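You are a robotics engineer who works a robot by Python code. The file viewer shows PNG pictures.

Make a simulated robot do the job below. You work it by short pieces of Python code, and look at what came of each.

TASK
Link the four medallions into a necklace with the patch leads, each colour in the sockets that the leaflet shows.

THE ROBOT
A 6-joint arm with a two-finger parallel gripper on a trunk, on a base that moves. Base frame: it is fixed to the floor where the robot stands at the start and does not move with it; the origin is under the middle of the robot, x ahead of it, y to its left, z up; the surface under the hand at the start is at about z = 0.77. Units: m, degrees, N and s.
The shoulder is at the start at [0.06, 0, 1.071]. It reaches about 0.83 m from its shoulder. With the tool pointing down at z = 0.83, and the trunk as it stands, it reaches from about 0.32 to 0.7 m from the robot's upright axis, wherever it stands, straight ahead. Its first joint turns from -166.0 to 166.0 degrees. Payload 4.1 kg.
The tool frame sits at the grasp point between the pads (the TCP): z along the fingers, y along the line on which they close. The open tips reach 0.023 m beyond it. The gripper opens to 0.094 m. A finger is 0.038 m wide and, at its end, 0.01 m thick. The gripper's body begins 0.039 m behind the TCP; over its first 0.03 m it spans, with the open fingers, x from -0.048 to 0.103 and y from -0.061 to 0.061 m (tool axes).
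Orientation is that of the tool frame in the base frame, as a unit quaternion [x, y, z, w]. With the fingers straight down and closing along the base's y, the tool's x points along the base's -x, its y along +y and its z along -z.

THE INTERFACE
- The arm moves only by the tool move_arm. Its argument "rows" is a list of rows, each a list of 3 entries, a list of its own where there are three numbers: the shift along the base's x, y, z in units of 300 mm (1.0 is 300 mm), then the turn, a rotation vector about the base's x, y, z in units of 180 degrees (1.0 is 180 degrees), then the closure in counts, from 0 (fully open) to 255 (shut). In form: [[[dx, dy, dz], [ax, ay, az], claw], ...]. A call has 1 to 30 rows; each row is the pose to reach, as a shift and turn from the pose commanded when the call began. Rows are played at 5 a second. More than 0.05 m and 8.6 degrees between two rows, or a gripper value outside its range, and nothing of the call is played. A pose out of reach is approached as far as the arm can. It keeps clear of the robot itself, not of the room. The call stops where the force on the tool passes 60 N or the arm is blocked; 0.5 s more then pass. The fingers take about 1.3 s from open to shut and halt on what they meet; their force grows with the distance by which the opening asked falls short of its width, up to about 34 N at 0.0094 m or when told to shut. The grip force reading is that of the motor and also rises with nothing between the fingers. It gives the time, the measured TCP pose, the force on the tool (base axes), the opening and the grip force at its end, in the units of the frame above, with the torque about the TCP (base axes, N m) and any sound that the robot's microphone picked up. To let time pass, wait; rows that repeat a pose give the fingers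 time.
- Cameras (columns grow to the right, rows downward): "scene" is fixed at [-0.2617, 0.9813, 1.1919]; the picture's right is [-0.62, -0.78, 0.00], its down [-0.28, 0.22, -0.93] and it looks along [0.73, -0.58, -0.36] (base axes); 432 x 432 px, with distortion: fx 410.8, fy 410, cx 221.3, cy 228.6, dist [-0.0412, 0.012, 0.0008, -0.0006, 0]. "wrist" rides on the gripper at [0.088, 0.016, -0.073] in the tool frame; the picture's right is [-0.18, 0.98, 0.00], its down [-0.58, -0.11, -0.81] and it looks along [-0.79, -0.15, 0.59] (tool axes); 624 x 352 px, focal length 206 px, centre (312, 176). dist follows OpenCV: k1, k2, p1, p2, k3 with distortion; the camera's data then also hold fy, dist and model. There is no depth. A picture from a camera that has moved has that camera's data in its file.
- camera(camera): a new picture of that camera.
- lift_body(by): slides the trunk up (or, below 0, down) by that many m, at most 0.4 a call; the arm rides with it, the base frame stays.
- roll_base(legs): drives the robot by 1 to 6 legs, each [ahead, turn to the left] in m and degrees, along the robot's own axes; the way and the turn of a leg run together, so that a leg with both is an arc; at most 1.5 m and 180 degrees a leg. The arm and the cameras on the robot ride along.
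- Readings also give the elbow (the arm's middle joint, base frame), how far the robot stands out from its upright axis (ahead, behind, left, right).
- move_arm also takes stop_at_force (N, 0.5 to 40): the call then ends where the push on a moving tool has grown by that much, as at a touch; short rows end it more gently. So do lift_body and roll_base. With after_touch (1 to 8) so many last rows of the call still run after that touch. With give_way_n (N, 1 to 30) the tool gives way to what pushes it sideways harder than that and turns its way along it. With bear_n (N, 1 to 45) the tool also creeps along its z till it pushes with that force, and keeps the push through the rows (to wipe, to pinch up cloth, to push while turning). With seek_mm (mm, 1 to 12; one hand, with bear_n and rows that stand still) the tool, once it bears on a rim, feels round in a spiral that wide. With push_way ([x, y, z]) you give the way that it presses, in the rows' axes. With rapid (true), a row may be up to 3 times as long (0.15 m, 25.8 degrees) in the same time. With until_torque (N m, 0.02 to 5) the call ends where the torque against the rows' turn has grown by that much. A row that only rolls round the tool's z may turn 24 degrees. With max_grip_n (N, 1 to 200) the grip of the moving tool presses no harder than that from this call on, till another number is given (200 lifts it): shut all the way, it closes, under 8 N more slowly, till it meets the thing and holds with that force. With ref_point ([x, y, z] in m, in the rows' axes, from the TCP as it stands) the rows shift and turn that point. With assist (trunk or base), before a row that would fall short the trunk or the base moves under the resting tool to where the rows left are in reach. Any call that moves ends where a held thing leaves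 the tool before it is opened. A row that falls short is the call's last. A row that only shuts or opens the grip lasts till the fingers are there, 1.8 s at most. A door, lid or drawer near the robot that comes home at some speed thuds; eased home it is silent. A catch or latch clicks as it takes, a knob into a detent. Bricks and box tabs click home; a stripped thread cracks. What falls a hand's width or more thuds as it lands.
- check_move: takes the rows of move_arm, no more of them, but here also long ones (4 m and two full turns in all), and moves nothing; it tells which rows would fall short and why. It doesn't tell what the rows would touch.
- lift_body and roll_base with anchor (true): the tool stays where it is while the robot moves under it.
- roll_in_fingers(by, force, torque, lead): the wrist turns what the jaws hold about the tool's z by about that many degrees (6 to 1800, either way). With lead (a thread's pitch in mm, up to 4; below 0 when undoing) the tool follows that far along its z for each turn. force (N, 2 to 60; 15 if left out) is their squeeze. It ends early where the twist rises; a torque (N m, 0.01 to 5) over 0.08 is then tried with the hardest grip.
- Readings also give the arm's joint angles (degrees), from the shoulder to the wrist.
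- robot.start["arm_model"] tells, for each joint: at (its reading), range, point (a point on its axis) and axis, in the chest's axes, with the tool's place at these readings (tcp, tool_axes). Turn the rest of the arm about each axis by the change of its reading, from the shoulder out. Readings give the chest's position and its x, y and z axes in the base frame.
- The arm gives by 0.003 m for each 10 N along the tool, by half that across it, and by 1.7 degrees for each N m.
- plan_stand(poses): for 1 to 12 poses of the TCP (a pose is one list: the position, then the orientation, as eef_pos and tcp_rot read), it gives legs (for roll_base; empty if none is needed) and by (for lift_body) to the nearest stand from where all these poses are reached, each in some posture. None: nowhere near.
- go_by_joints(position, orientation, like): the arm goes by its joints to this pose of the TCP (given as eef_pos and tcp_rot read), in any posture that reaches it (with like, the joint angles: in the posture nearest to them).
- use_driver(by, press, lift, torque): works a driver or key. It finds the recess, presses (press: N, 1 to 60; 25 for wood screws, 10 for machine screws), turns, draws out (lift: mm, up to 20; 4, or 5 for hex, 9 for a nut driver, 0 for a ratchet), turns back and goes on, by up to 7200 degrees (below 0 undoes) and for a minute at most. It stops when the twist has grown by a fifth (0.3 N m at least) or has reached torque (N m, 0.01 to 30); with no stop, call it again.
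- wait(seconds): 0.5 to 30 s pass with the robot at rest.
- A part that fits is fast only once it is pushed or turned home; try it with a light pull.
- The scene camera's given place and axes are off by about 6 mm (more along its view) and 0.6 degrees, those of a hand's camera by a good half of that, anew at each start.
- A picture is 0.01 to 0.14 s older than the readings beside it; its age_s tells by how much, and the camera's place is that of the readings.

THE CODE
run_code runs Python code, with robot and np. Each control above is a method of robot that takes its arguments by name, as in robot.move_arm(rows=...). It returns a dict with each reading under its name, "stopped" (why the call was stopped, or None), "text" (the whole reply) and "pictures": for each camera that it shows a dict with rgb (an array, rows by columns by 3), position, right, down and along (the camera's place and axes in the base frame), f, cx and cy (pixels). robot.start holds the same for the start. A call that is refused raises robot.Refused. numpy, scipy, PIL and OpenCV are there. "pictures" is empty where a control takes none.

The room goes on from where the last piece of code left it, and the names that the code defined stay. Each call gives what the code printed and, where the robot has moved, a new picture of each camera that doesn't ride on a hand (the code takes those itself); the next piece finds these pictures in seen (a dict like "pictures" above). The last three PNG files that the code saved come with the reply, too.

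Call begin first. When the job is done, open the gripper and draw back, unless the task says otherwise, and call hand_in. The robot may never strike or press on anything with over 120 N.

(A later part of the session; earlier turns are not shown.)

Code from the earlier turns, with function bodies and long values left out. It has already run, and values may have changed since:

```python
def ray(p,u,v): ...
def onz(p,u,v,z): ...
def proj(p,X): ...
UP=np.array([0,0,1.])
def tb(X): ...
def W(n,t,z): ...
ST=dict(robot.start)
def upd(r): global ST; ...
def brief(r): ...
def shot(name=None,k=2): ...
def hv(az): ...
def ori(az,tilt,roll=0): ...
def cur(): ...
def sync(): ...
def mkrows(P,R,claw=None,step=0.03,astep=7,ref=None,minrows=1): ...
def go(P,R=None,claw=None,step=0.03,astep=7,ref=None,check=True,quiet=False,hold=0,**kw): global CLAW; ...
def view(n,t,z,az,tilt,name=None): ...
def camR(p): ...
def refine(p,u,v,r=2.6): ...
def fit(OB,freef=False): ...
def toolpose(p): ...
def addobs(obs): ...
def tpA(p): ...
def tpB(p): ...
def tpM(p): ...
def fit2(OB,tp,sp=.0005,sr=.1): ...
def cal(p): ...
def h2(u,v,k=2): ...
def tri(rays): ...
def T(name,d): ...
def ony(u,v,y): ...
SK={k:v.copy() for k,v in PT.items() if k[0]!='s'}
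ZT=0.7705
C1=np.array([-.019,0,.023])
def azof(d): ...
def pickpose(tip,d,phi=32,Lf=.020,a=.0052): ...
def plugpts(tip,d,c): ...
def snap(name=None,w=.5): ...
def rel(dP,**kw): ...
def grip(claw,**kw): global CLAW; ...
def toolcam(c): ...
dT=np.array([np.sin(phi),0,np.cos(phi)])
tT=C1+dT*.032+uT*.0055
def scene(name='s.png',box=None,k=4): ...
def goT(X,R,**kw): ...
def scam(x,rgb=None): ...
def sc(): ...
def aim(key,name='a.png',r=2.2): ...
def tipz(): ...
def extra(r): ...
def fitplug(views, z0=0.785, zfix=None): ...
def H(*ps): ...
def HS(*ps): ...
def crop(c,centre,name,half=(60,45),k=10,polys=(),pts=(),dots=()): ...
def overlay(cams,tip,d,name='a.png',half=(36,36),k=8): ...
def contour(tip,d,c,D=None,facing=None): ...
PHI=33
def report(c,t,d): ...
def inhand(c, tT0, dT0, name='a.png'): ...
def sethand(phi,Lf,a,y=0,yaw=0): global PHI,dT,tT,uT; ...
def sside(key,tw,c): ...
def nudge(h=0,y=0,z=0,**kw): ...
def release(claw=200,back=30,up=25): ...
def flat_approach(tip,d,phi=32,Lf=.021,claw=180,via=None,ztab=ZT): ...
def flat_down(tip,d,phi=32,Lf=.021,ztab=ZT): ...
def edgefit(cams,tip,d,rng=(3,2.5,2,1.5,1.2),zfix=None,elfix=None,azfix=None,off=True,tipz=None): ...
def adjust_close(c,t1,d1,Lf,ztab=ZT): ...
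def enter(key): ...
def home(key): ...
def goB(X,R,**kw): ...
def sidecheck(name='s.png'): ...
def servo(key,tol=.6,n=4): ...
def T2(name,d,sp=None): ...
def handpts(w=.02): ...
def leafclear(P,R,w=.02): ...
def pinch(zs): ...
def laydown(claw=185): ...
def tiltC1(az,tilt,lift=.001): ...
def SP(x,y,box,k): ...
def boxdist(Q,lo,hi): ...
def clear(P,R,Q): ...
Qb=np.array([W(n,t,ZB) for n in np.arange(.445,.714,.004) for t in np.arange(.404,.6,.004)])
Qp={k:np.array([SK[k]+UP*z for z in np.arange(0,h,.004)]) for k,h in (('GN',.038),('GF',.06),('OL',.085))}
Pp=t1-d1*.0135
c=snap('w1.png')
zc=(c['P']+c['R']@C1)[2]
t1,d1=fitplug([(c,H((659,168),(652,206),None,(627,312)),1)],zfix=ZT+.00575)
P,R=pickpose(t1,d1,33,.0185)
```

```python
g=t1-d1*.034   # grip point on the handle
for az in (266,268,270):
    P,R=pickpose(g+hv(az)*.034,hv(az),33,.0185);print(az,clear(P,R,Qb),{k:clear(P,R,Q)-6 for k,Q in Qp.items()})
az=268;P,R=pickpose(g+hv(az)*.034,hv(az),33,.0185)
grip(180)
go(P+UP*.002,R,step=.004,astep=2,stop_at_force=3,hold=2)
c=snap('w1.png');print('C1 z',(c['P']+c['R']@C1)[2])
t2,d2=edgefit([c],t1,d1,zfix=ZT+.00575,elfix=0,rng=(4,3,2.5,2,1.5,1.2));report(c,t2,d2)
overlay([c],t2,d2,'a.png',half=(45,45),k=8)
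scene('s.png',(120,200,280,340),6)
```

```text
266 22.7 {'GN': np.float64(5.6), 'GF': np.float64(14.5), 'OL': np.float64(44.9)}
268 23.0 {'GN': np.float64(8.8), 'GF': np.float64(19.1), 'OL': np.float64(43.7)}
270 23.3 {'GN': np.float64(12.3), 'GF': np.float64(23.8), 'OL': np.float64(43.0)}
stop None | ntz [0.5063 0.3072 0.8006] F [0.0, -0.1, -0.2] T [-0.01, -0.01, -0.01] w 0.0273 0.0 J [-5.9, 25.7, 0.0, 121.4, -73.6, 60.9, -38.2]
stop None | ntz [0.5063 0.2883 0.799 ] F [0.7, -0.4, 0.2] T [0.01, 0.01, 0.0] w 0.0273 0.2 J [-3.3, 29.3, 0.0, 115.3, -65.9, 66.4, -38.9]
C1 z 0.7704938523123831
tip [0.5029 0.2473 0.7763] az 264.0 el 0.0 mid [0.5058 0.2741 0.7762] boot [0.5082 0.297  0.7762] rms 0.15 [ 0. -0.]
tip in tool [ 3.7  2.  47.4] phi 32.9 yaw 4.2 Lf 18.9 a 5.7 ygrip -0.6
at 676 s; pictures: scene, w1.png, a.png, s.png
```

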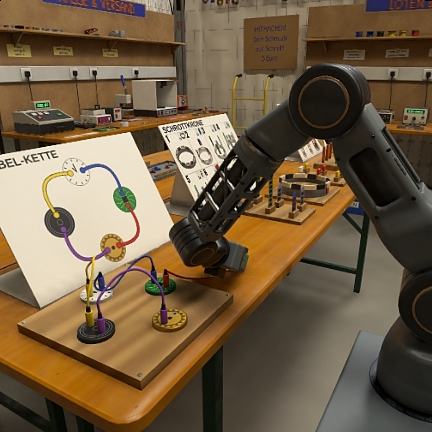

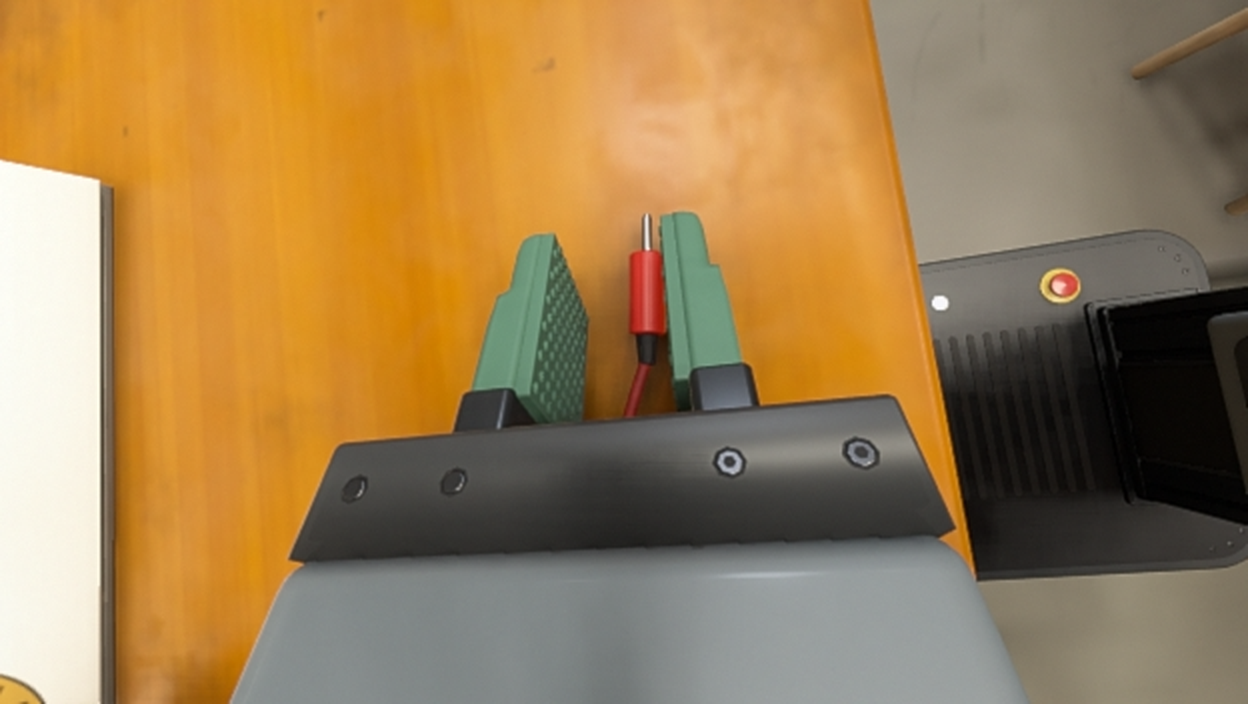

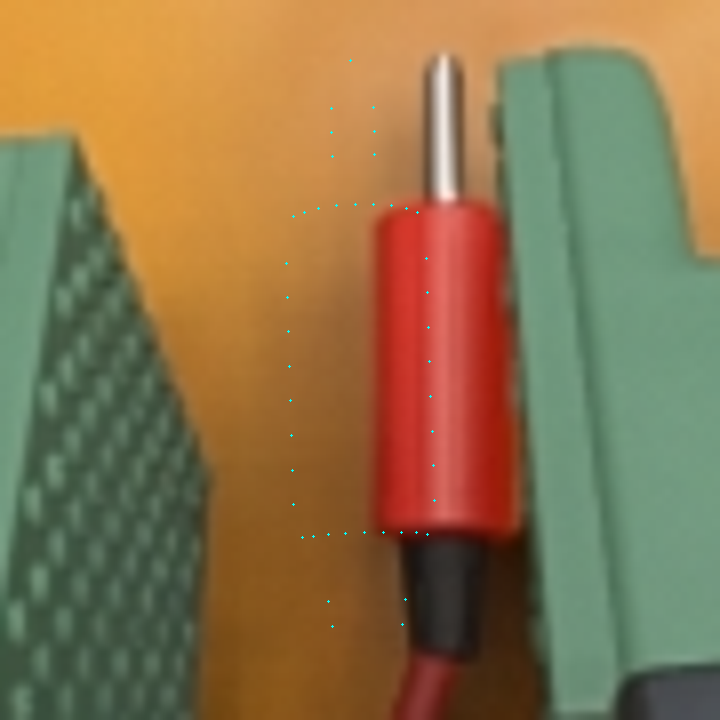

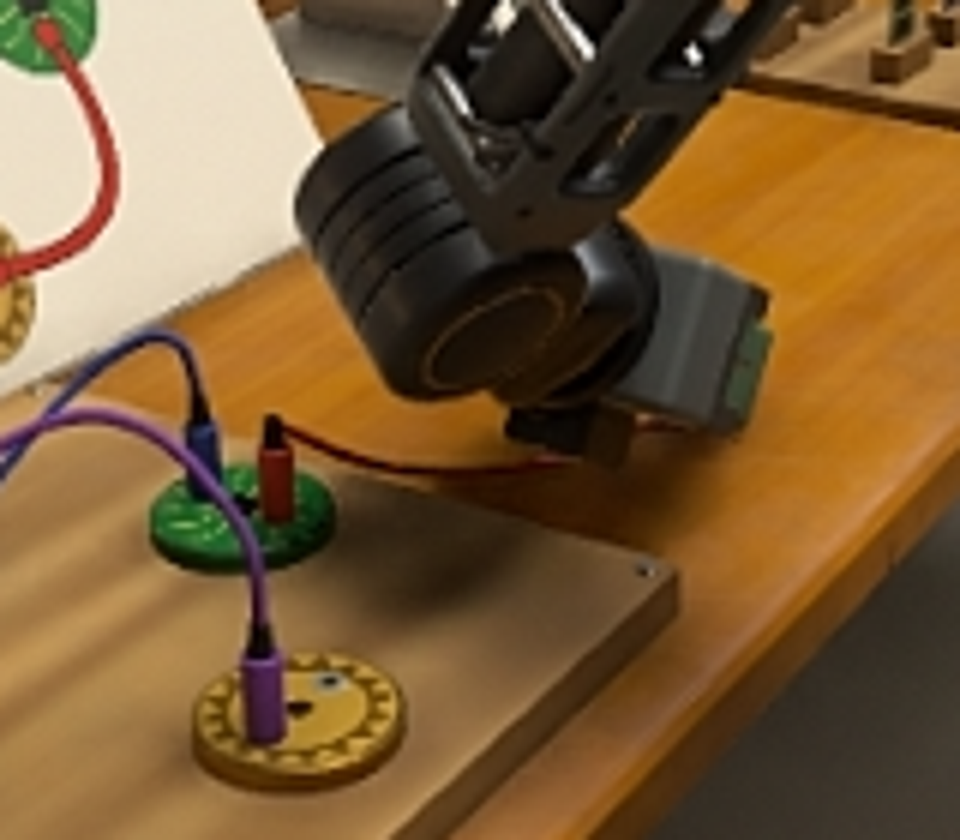

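```python
t1,d1=fitplug([(c,H((647,214),(646,254),(647,331),(646,364)),1)],zfix=ZT+.00575)
t1,d1=edgefit([c],t1,d1,zfix=ZT+.00575,elfix=0,rng=(2,1.5,1.2));tt,dd=report(c,t1,d1)
e=(tt-C1)@dd-.014-.0203
rel(UP*.0003+hv(268)*e+c['R'][:,1]*.003,hold=2)
grip(212)
c=snap('w1.png');print('C1 z',(c['P']+c['R']@C1)[2],ST.get('mean force'))
crop(c,[312,140],'a.png',half=(45,50),k=9)
```

```text
tip [0.4952 0.2477 0.7757] az 262.1 el -1.2 mid [0.4989 0.2745 0.7762] boot [0.5021 0.2972 0.7767] rms 0.47
tip [0.4951 0.2484 0.7762] az 262.0 el -0.0 mid [0.4989 0.2751 0.7763] boot [0.5021 0.2979 0.7763] rms 0.22 [-0.  0.]
tip in tool [ 3.2  9.8 46.8] phi 32.9 yaw 6.2 Lf 18.9 a 5.7 ygrip 6.0
stop None | ntz [0.5042 0.2913 0.7991] F [0.0, 0.8, 0.5] T [-0.01, -0.02, 0.04] w 0.0273 0.1 J [-3.6, 28.9, 0.0, 115.7, -65.9, 66.5, -38.8]
stop None | ntz [0.5044 0.2914 0.799 ] F [0.0, -0.7, -0.6] T [-0.04, 0.0, 0.01] w 0.0155 0.1 J [-3.6, 29.0, 0.0, 115.7, -65.9, 66.5, -38.8]
C1 z 0.7703922461764448 [0.16, -0.24, -0.2]
at 678 s; pictures: scene, w1.png, a.png
```

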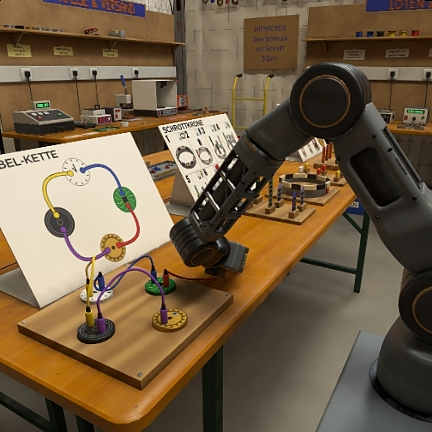

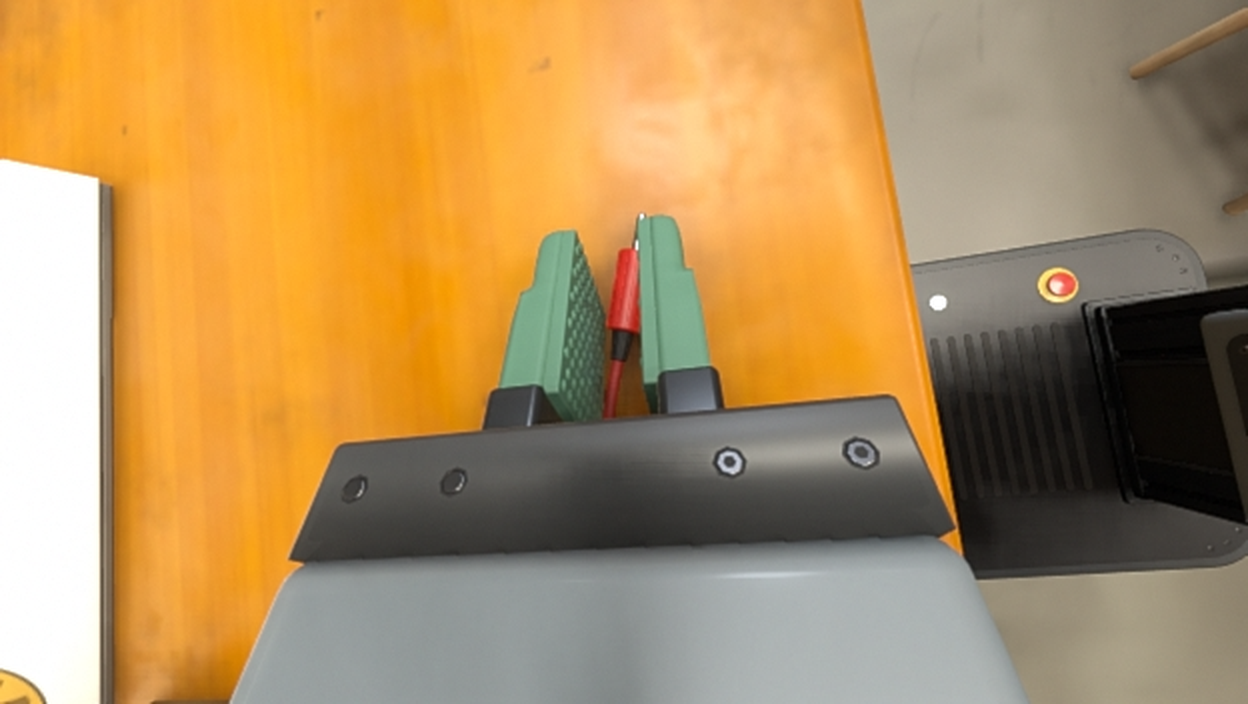

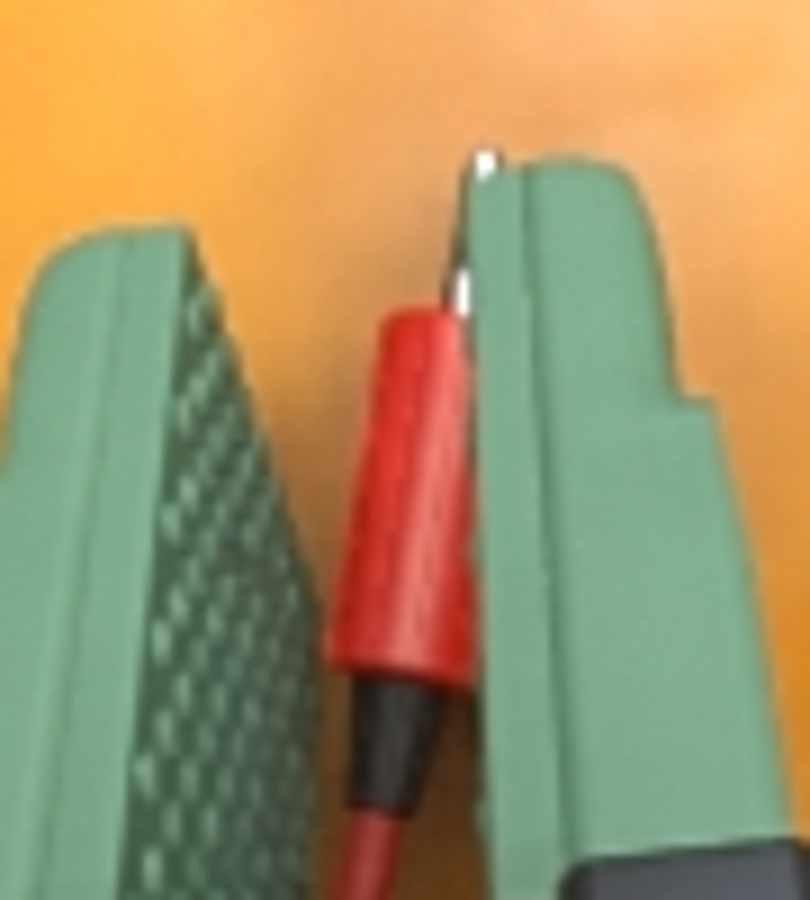

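```python
grip(255)
sethand(32.9,.0198,.0058,0)
c=snap('w1.png');inhand(c,tT,dT,'a.png');print('C1 z',(c['P']+c['R']@C1)[2],ST.get('mean force'))
```

```text
stop None | ntz [0.5043 0.2914 0.7991] F [-0.8, 0.1, 0.8] T [0.01, 0.01, -0.02] w 0.0107 33.9 J [-3.6, 29.0, 0.0, 115.7, -65.9, 66.5, -38.8]
C1 z 0.7705096018321897 [-0.23, 0.07, 0.64]
at 679 s; pictures: scene, w1.png, a.png
```

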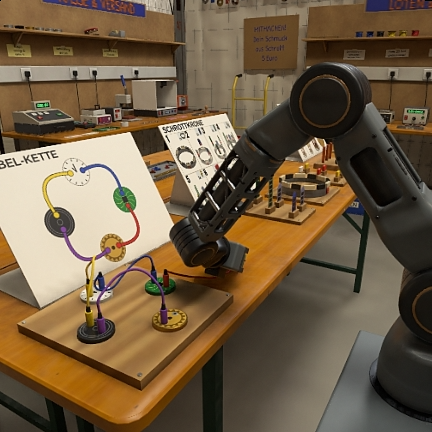

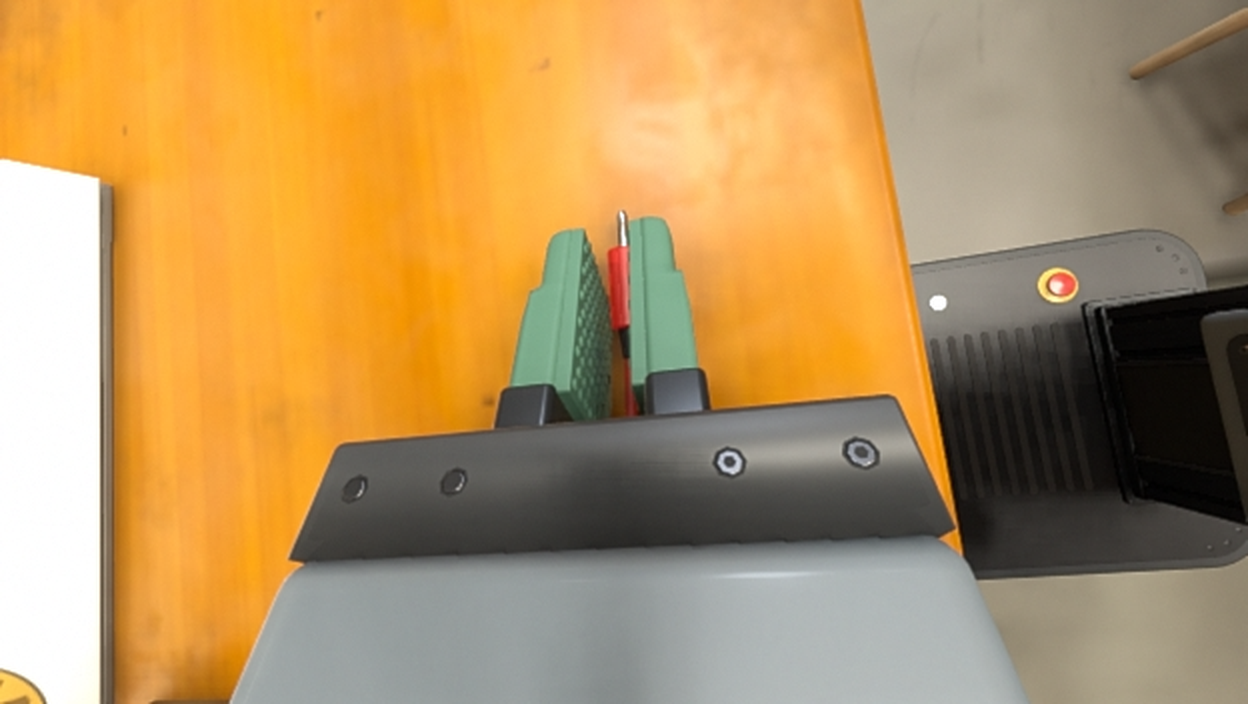

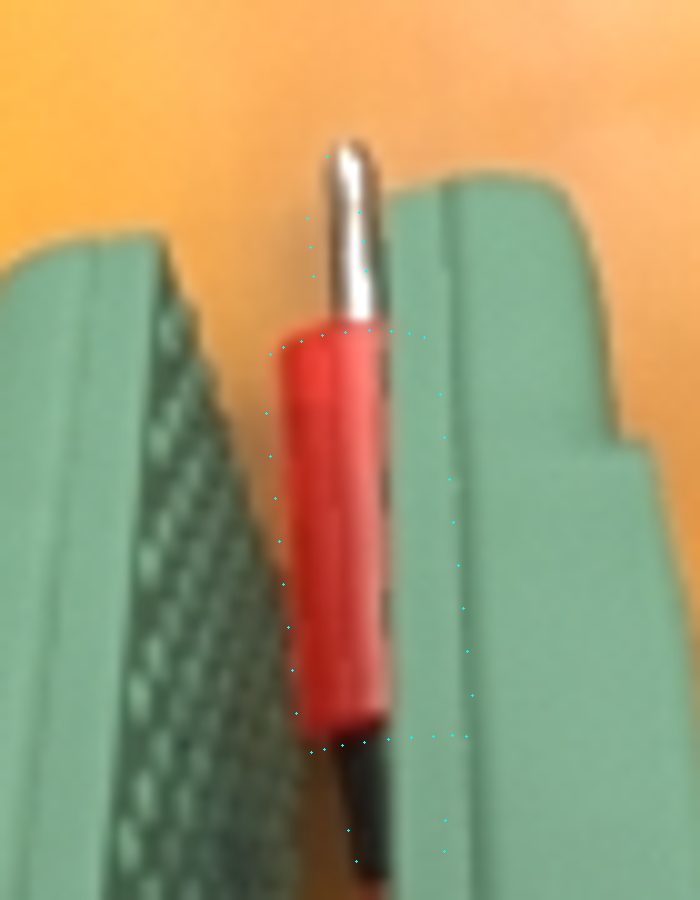

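```python
sethand(32.9,.0206,.0058,.0010)
goT(W(0.494,0.258,0.795),ori(268,50),step=.006,astep=4,stop_at_force=4,quiet=True)
goT(W(0.490,0.30,0.81),ori(266,20),step=.01,astep=5,stop_at_force=4,quiet=True)
goT(W(0.488,0.345,0.812),ori(260,-10),step=.01,astep=5,stop_at_force=4,quiet=True)
goT(W(0.485,0.385,0.812),ori(252,-PHI),step=.01,astep=5,stop_at_force=4)
c=snap('w1.png');inhand(c,tT,dT,'a.png');scene('s.png',(120,200,280,340),6)
for az in (215,225,235):
    Rr=ori(az,-PHI);print(az,robot.check_move(rows=mkrows(SK['OR']-UP*.014-Rr@tT,Rr,None,.05,8))['text'][:200])
```

```text
stop None | ntz [0.479  0.3628 0.8544] F [0.4, 0.2, -1.3] T [0.0, -0.03, -0.02] w 0.0107 34.5 J [22.3, 11.0, 0.0, 119.1, 38.8, 59.1, -118.1]
215 every row is in reach
225 every row is in reach
235 every row is in reach
at 687 s; pictures: scene, w1.png, a.png, s.png
```

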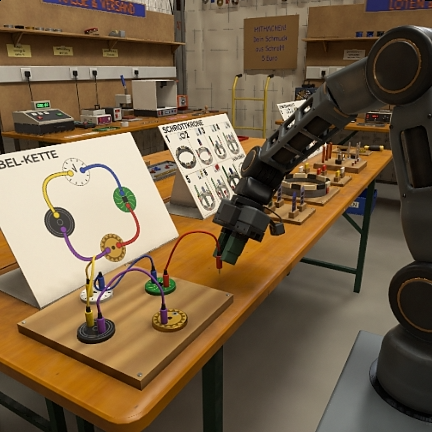

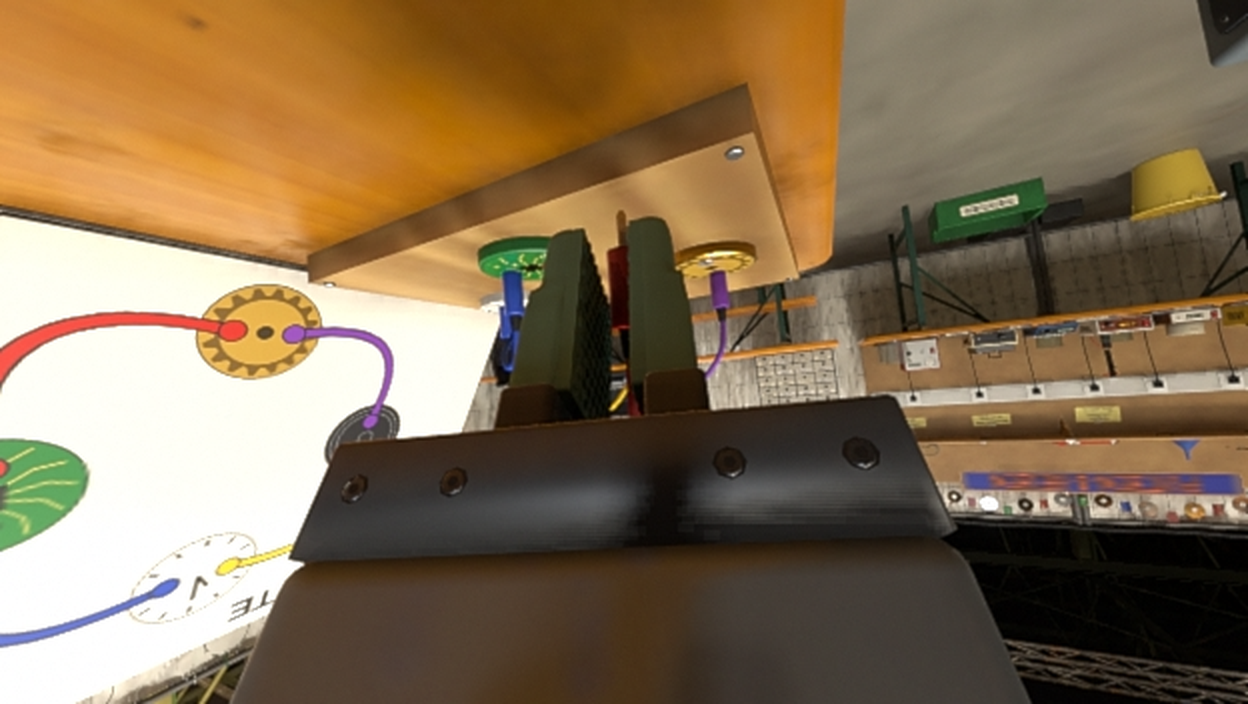

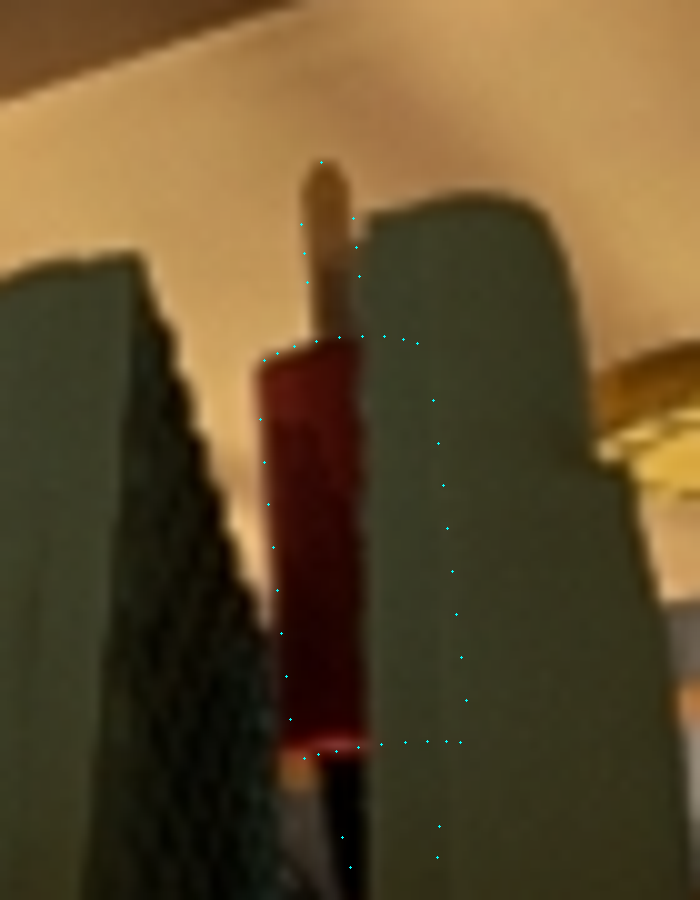

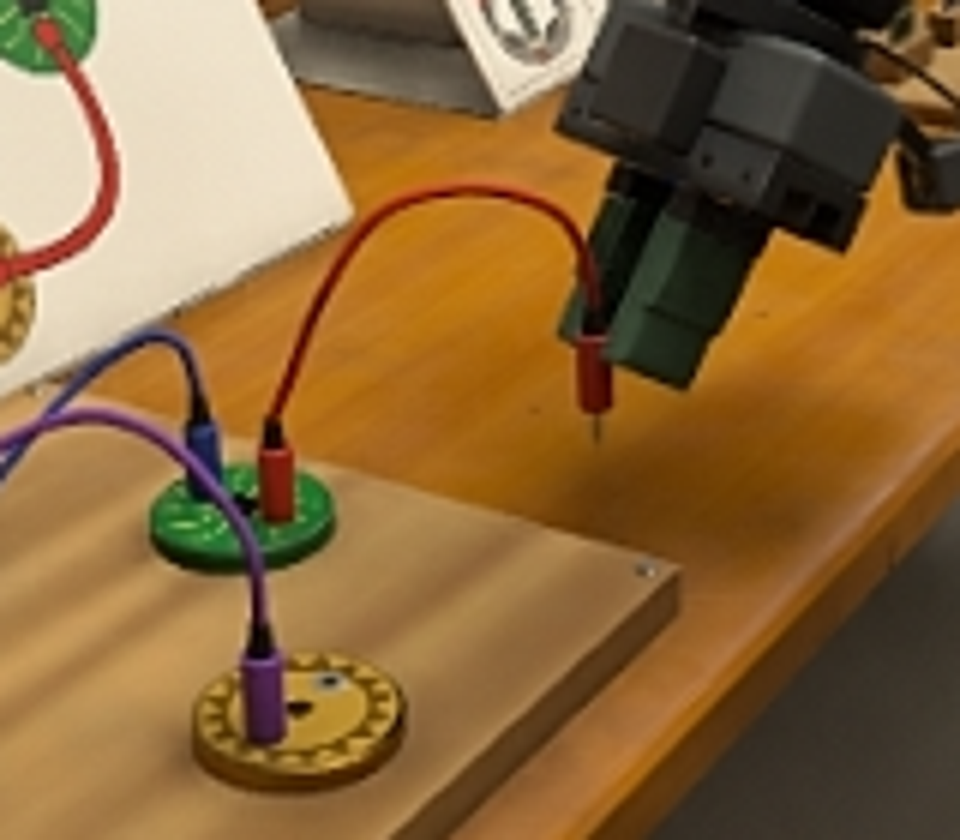

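```python
Rins=ori(220,-PHI)
goT(W(0.468,0.44,0.812),ori(236,-PHI),step=.01,astep=4,stop_at_force=4,quiet=True)
goT(W(0.473,0.495,0.810),ori(224,-PHI),step=.01,astep=4,stop_at_force=4,quiet=True)
goT(SK['OR']+UP*.011,Rins,step=.008,astep=3,stop_at_force=4)
c=sidecheck('b.png');c=snap('w.png');scene('s.png',(110,220,250,350),6)
```

```text
stop None | ntz [0.4769 0.5091 0.8485] F [-0.1, 0.2, -0.2] T [0.03, -0.01, 0.02] w 0.0106 33.6 J [-6.3, 0.3, 0.0, 134.1, 46.8, 24.4, -74.1]
at 696 s; pictures: scene, b.png, w.png, s.png
```

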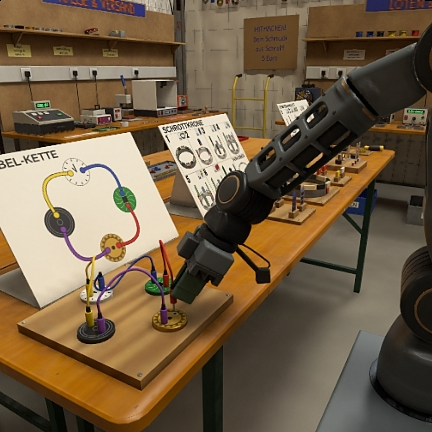

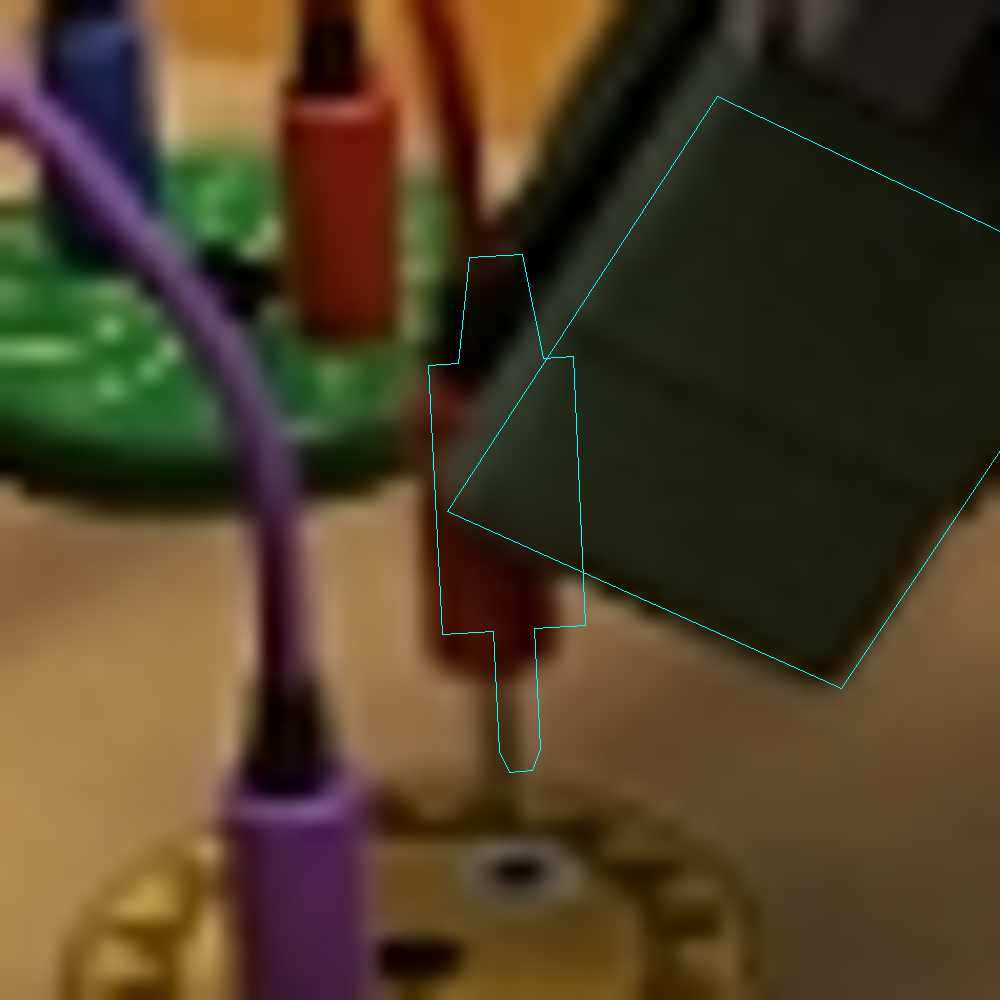

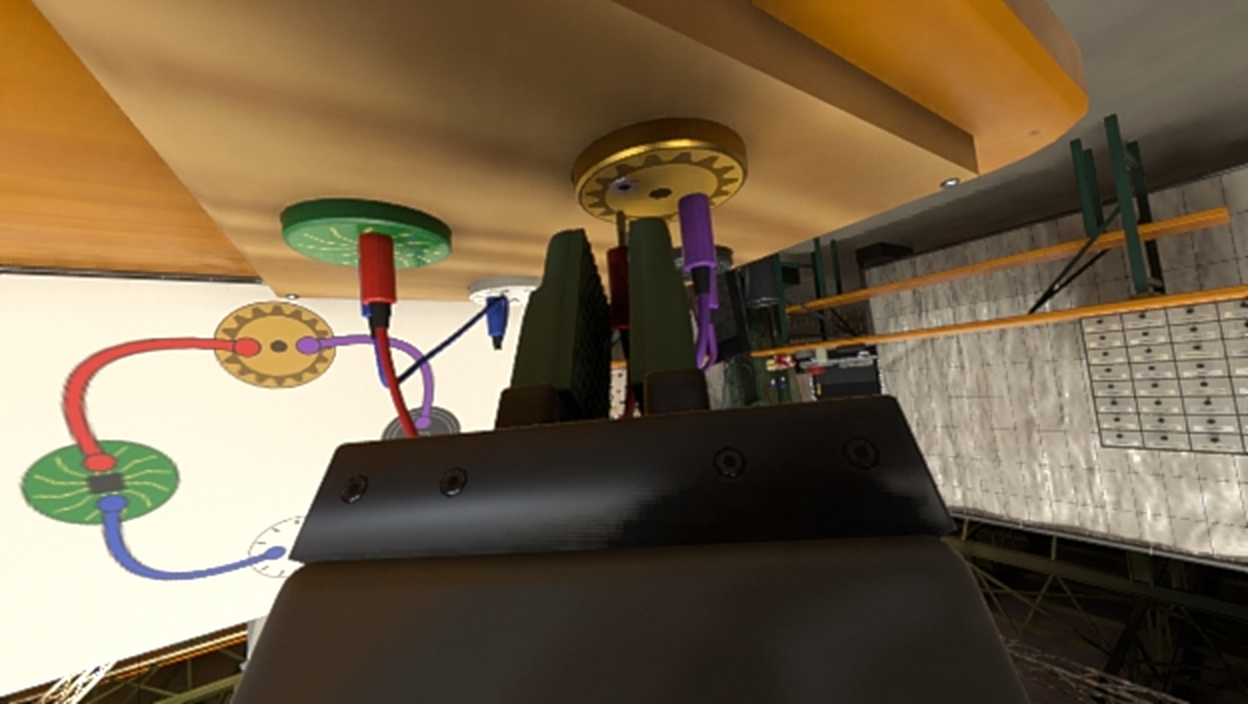

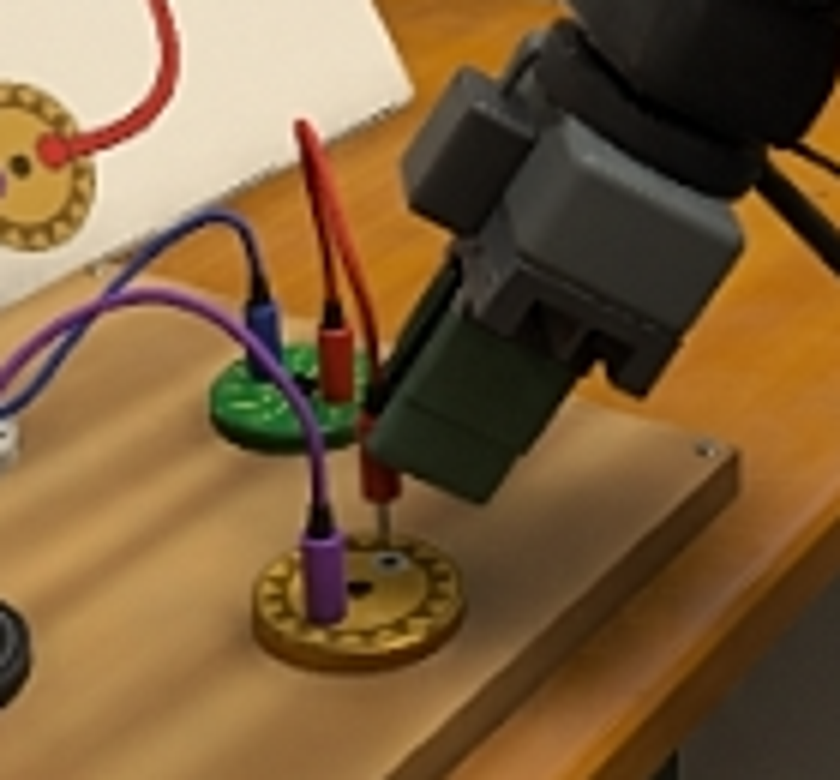

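```python
nudge(1,1.2,-7,step=.002,hold=2)
c,X,tw=aim('OR','a.png',r=3.5)
sside('OR',tw,c)
```

```text
stop None | ntz [0.476  0.5085 0.8407] F [-0.5, -0.9, 0.3] T [-0.01, 0.0, -0.02] w 0.0106 34.0 J [-6.3, 0.8, 0.0, 134.9, 49.0, 23.5, -76.4]
hole px pred [310.8 102.9] seen [310.5 104.1] | seen-model: h -1.8 y -0.5 | tip-model: h 2.2 y -0.6 z 2.1 axis [ 0.005 -0.006 -1.   ]
at 698 s; pictures: scene, a.png, s.png
```

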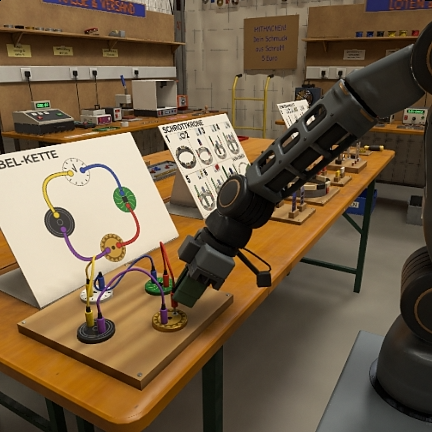

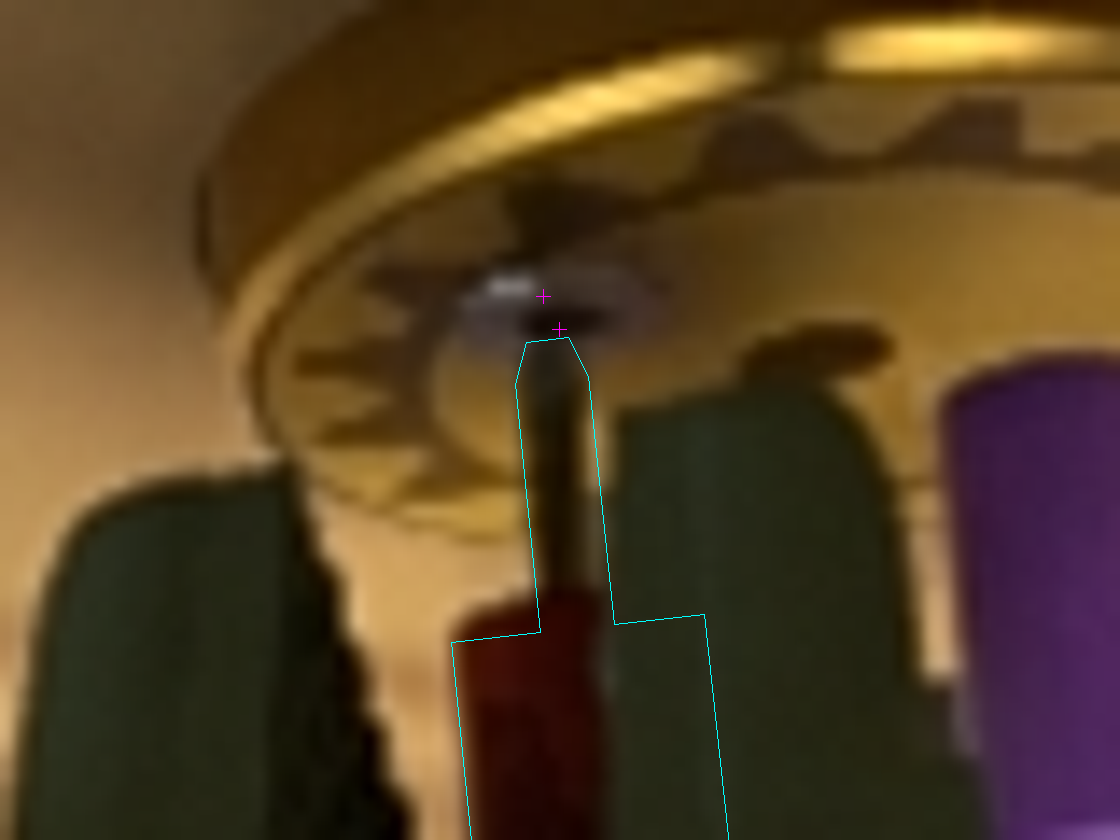

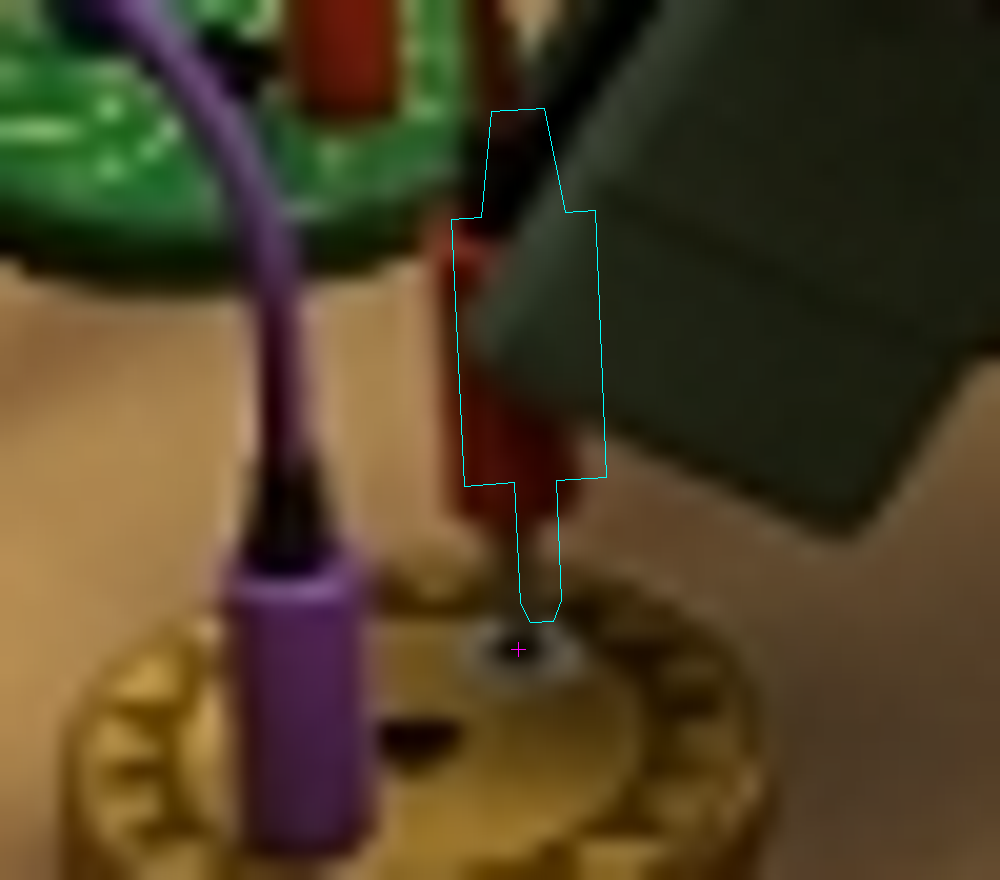

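```python
nudge(-.3,.5,0,hold=2,quiet=True)
z=enter('OR');print(z)
c,X,tw=aim('OR','a.png');sside('OR',tw,c)
```

```text
stop stopped in row 8: the force on the tool changed by as much as was asked; the commanded pose now lies on the row's line, as far along as the tool got | ntz [0.4766 0.51   0.8358] F [-0.4, -0.7, -0.5] T [-0.09, -0.03, 0.04] w 0.0106 34.1 J [-6.5, 1.7, 0.0, 135.1, 50.7, 22.7, -78.2]
   > stopped in row 8: the force on the tool changed by as much as was asked; the commanded pose now lies on the row's line, as far along as the tool got
tip z -0.0033117404040859943
hole px pred [310.3 110.2] seen [309.4 112.5] | seen-model: h -3.8 y -1.3 | tip-model: h 0.3 y -0.0 z -3.6 axis [ 0.004 -0.007 -1.   ]
stop None | ntz [0.4778 0.5107 0.8363] F [-0.3, -0.1, 0.6] T [-0.04, -0.05, 0.01] w 0.0106 34.2 J [-6.5, 1.8, 0.0, 135.0, 50.7, 22.7, -78.1]
-0.003574639048767758
hole px pred [310.4 110.2] seen [309.5 112.6] | seen-model: h -4.0 y -1.3 | tip-model: h 0.3 y -0.1 z -3.6 axis [ 0.004 -0.007 -1.   ]
at 702 s; pictures: scene, a.png, s.png
```

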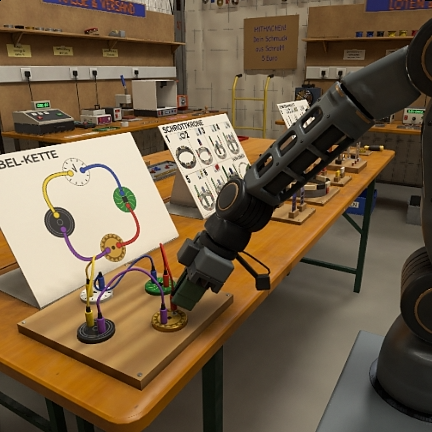

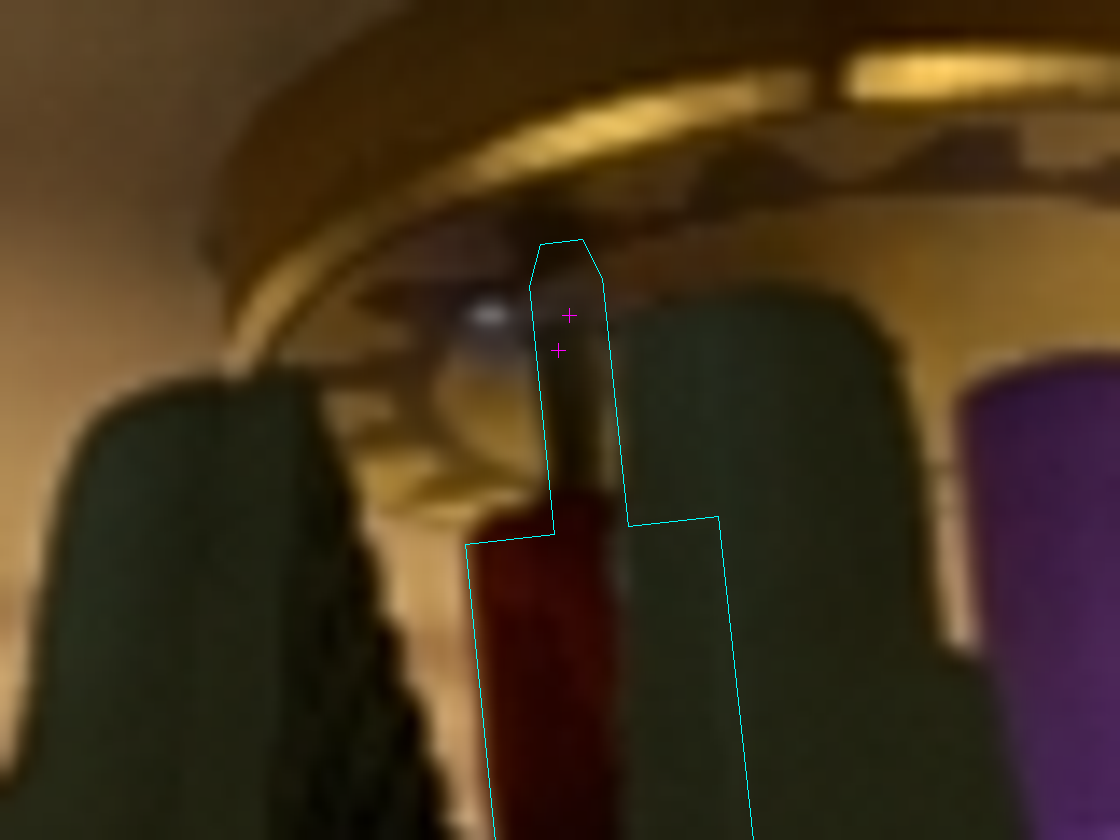

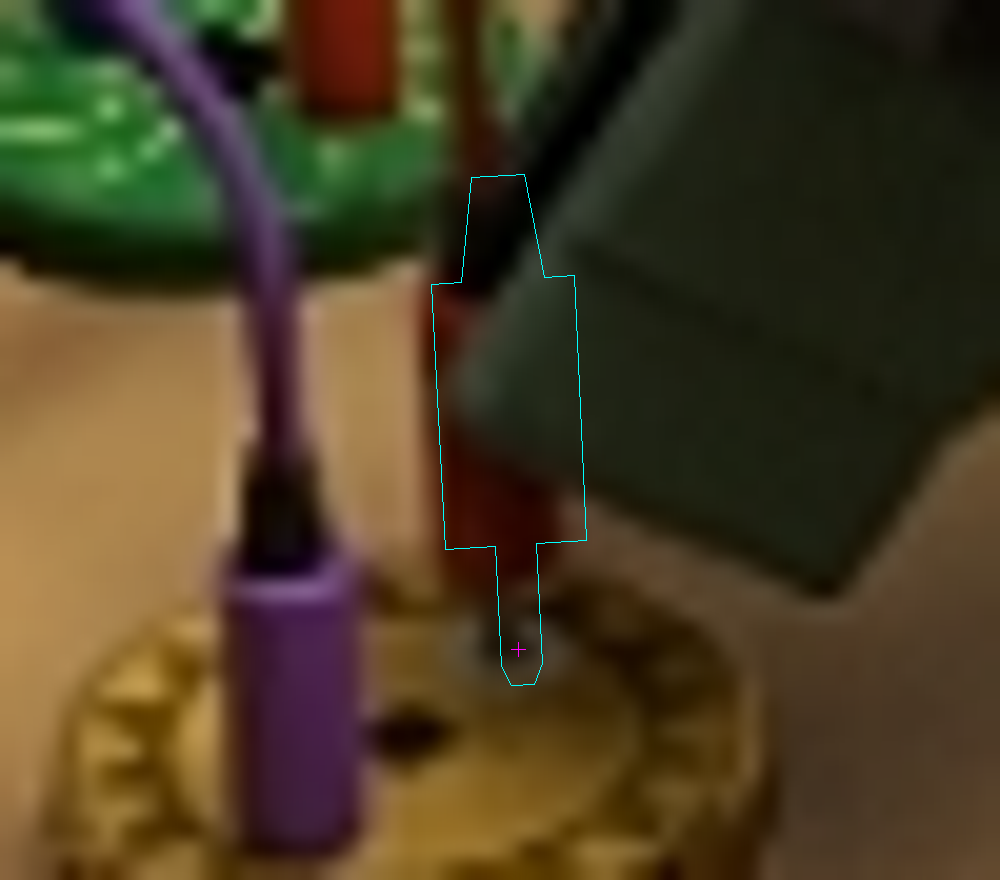

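```python
home('OR')
c=snap('w.png')
```

```text
stop None | ntz [0.4758 0.5093 0.8245] F [-2.3, -0.6, 11.6] T [0.25, -0.05, 0.06] w 0.0106 34.1 J [-6.3, 3.1, 0.0, 136.0, 57.0, 21.3, -84.9]
   > heard: snap
tip z -0.014300530443317805
hole px pred [312.5 125.9] seen [311.  125.5] | seen-model: h 1.4 y -0.9 | tip-model: h 1.6 y -0.3 z -13.9 axis [ 0.014  0.    -1.   ]
stop None | ntz [0.4758 0.5094 0.8245] F [-0.8, 0.6, 11.6] T [0.21, -0.07, 0.0] w 0.0106 34.1 J [-6.3, 3.1, 0.0, 136.0, 57.1, 21.3, -85.1]
   > mean force: [-1.45, 0.32, 11.27]
at 706 s; pictures: scene, b.png, s.png, w.png
```

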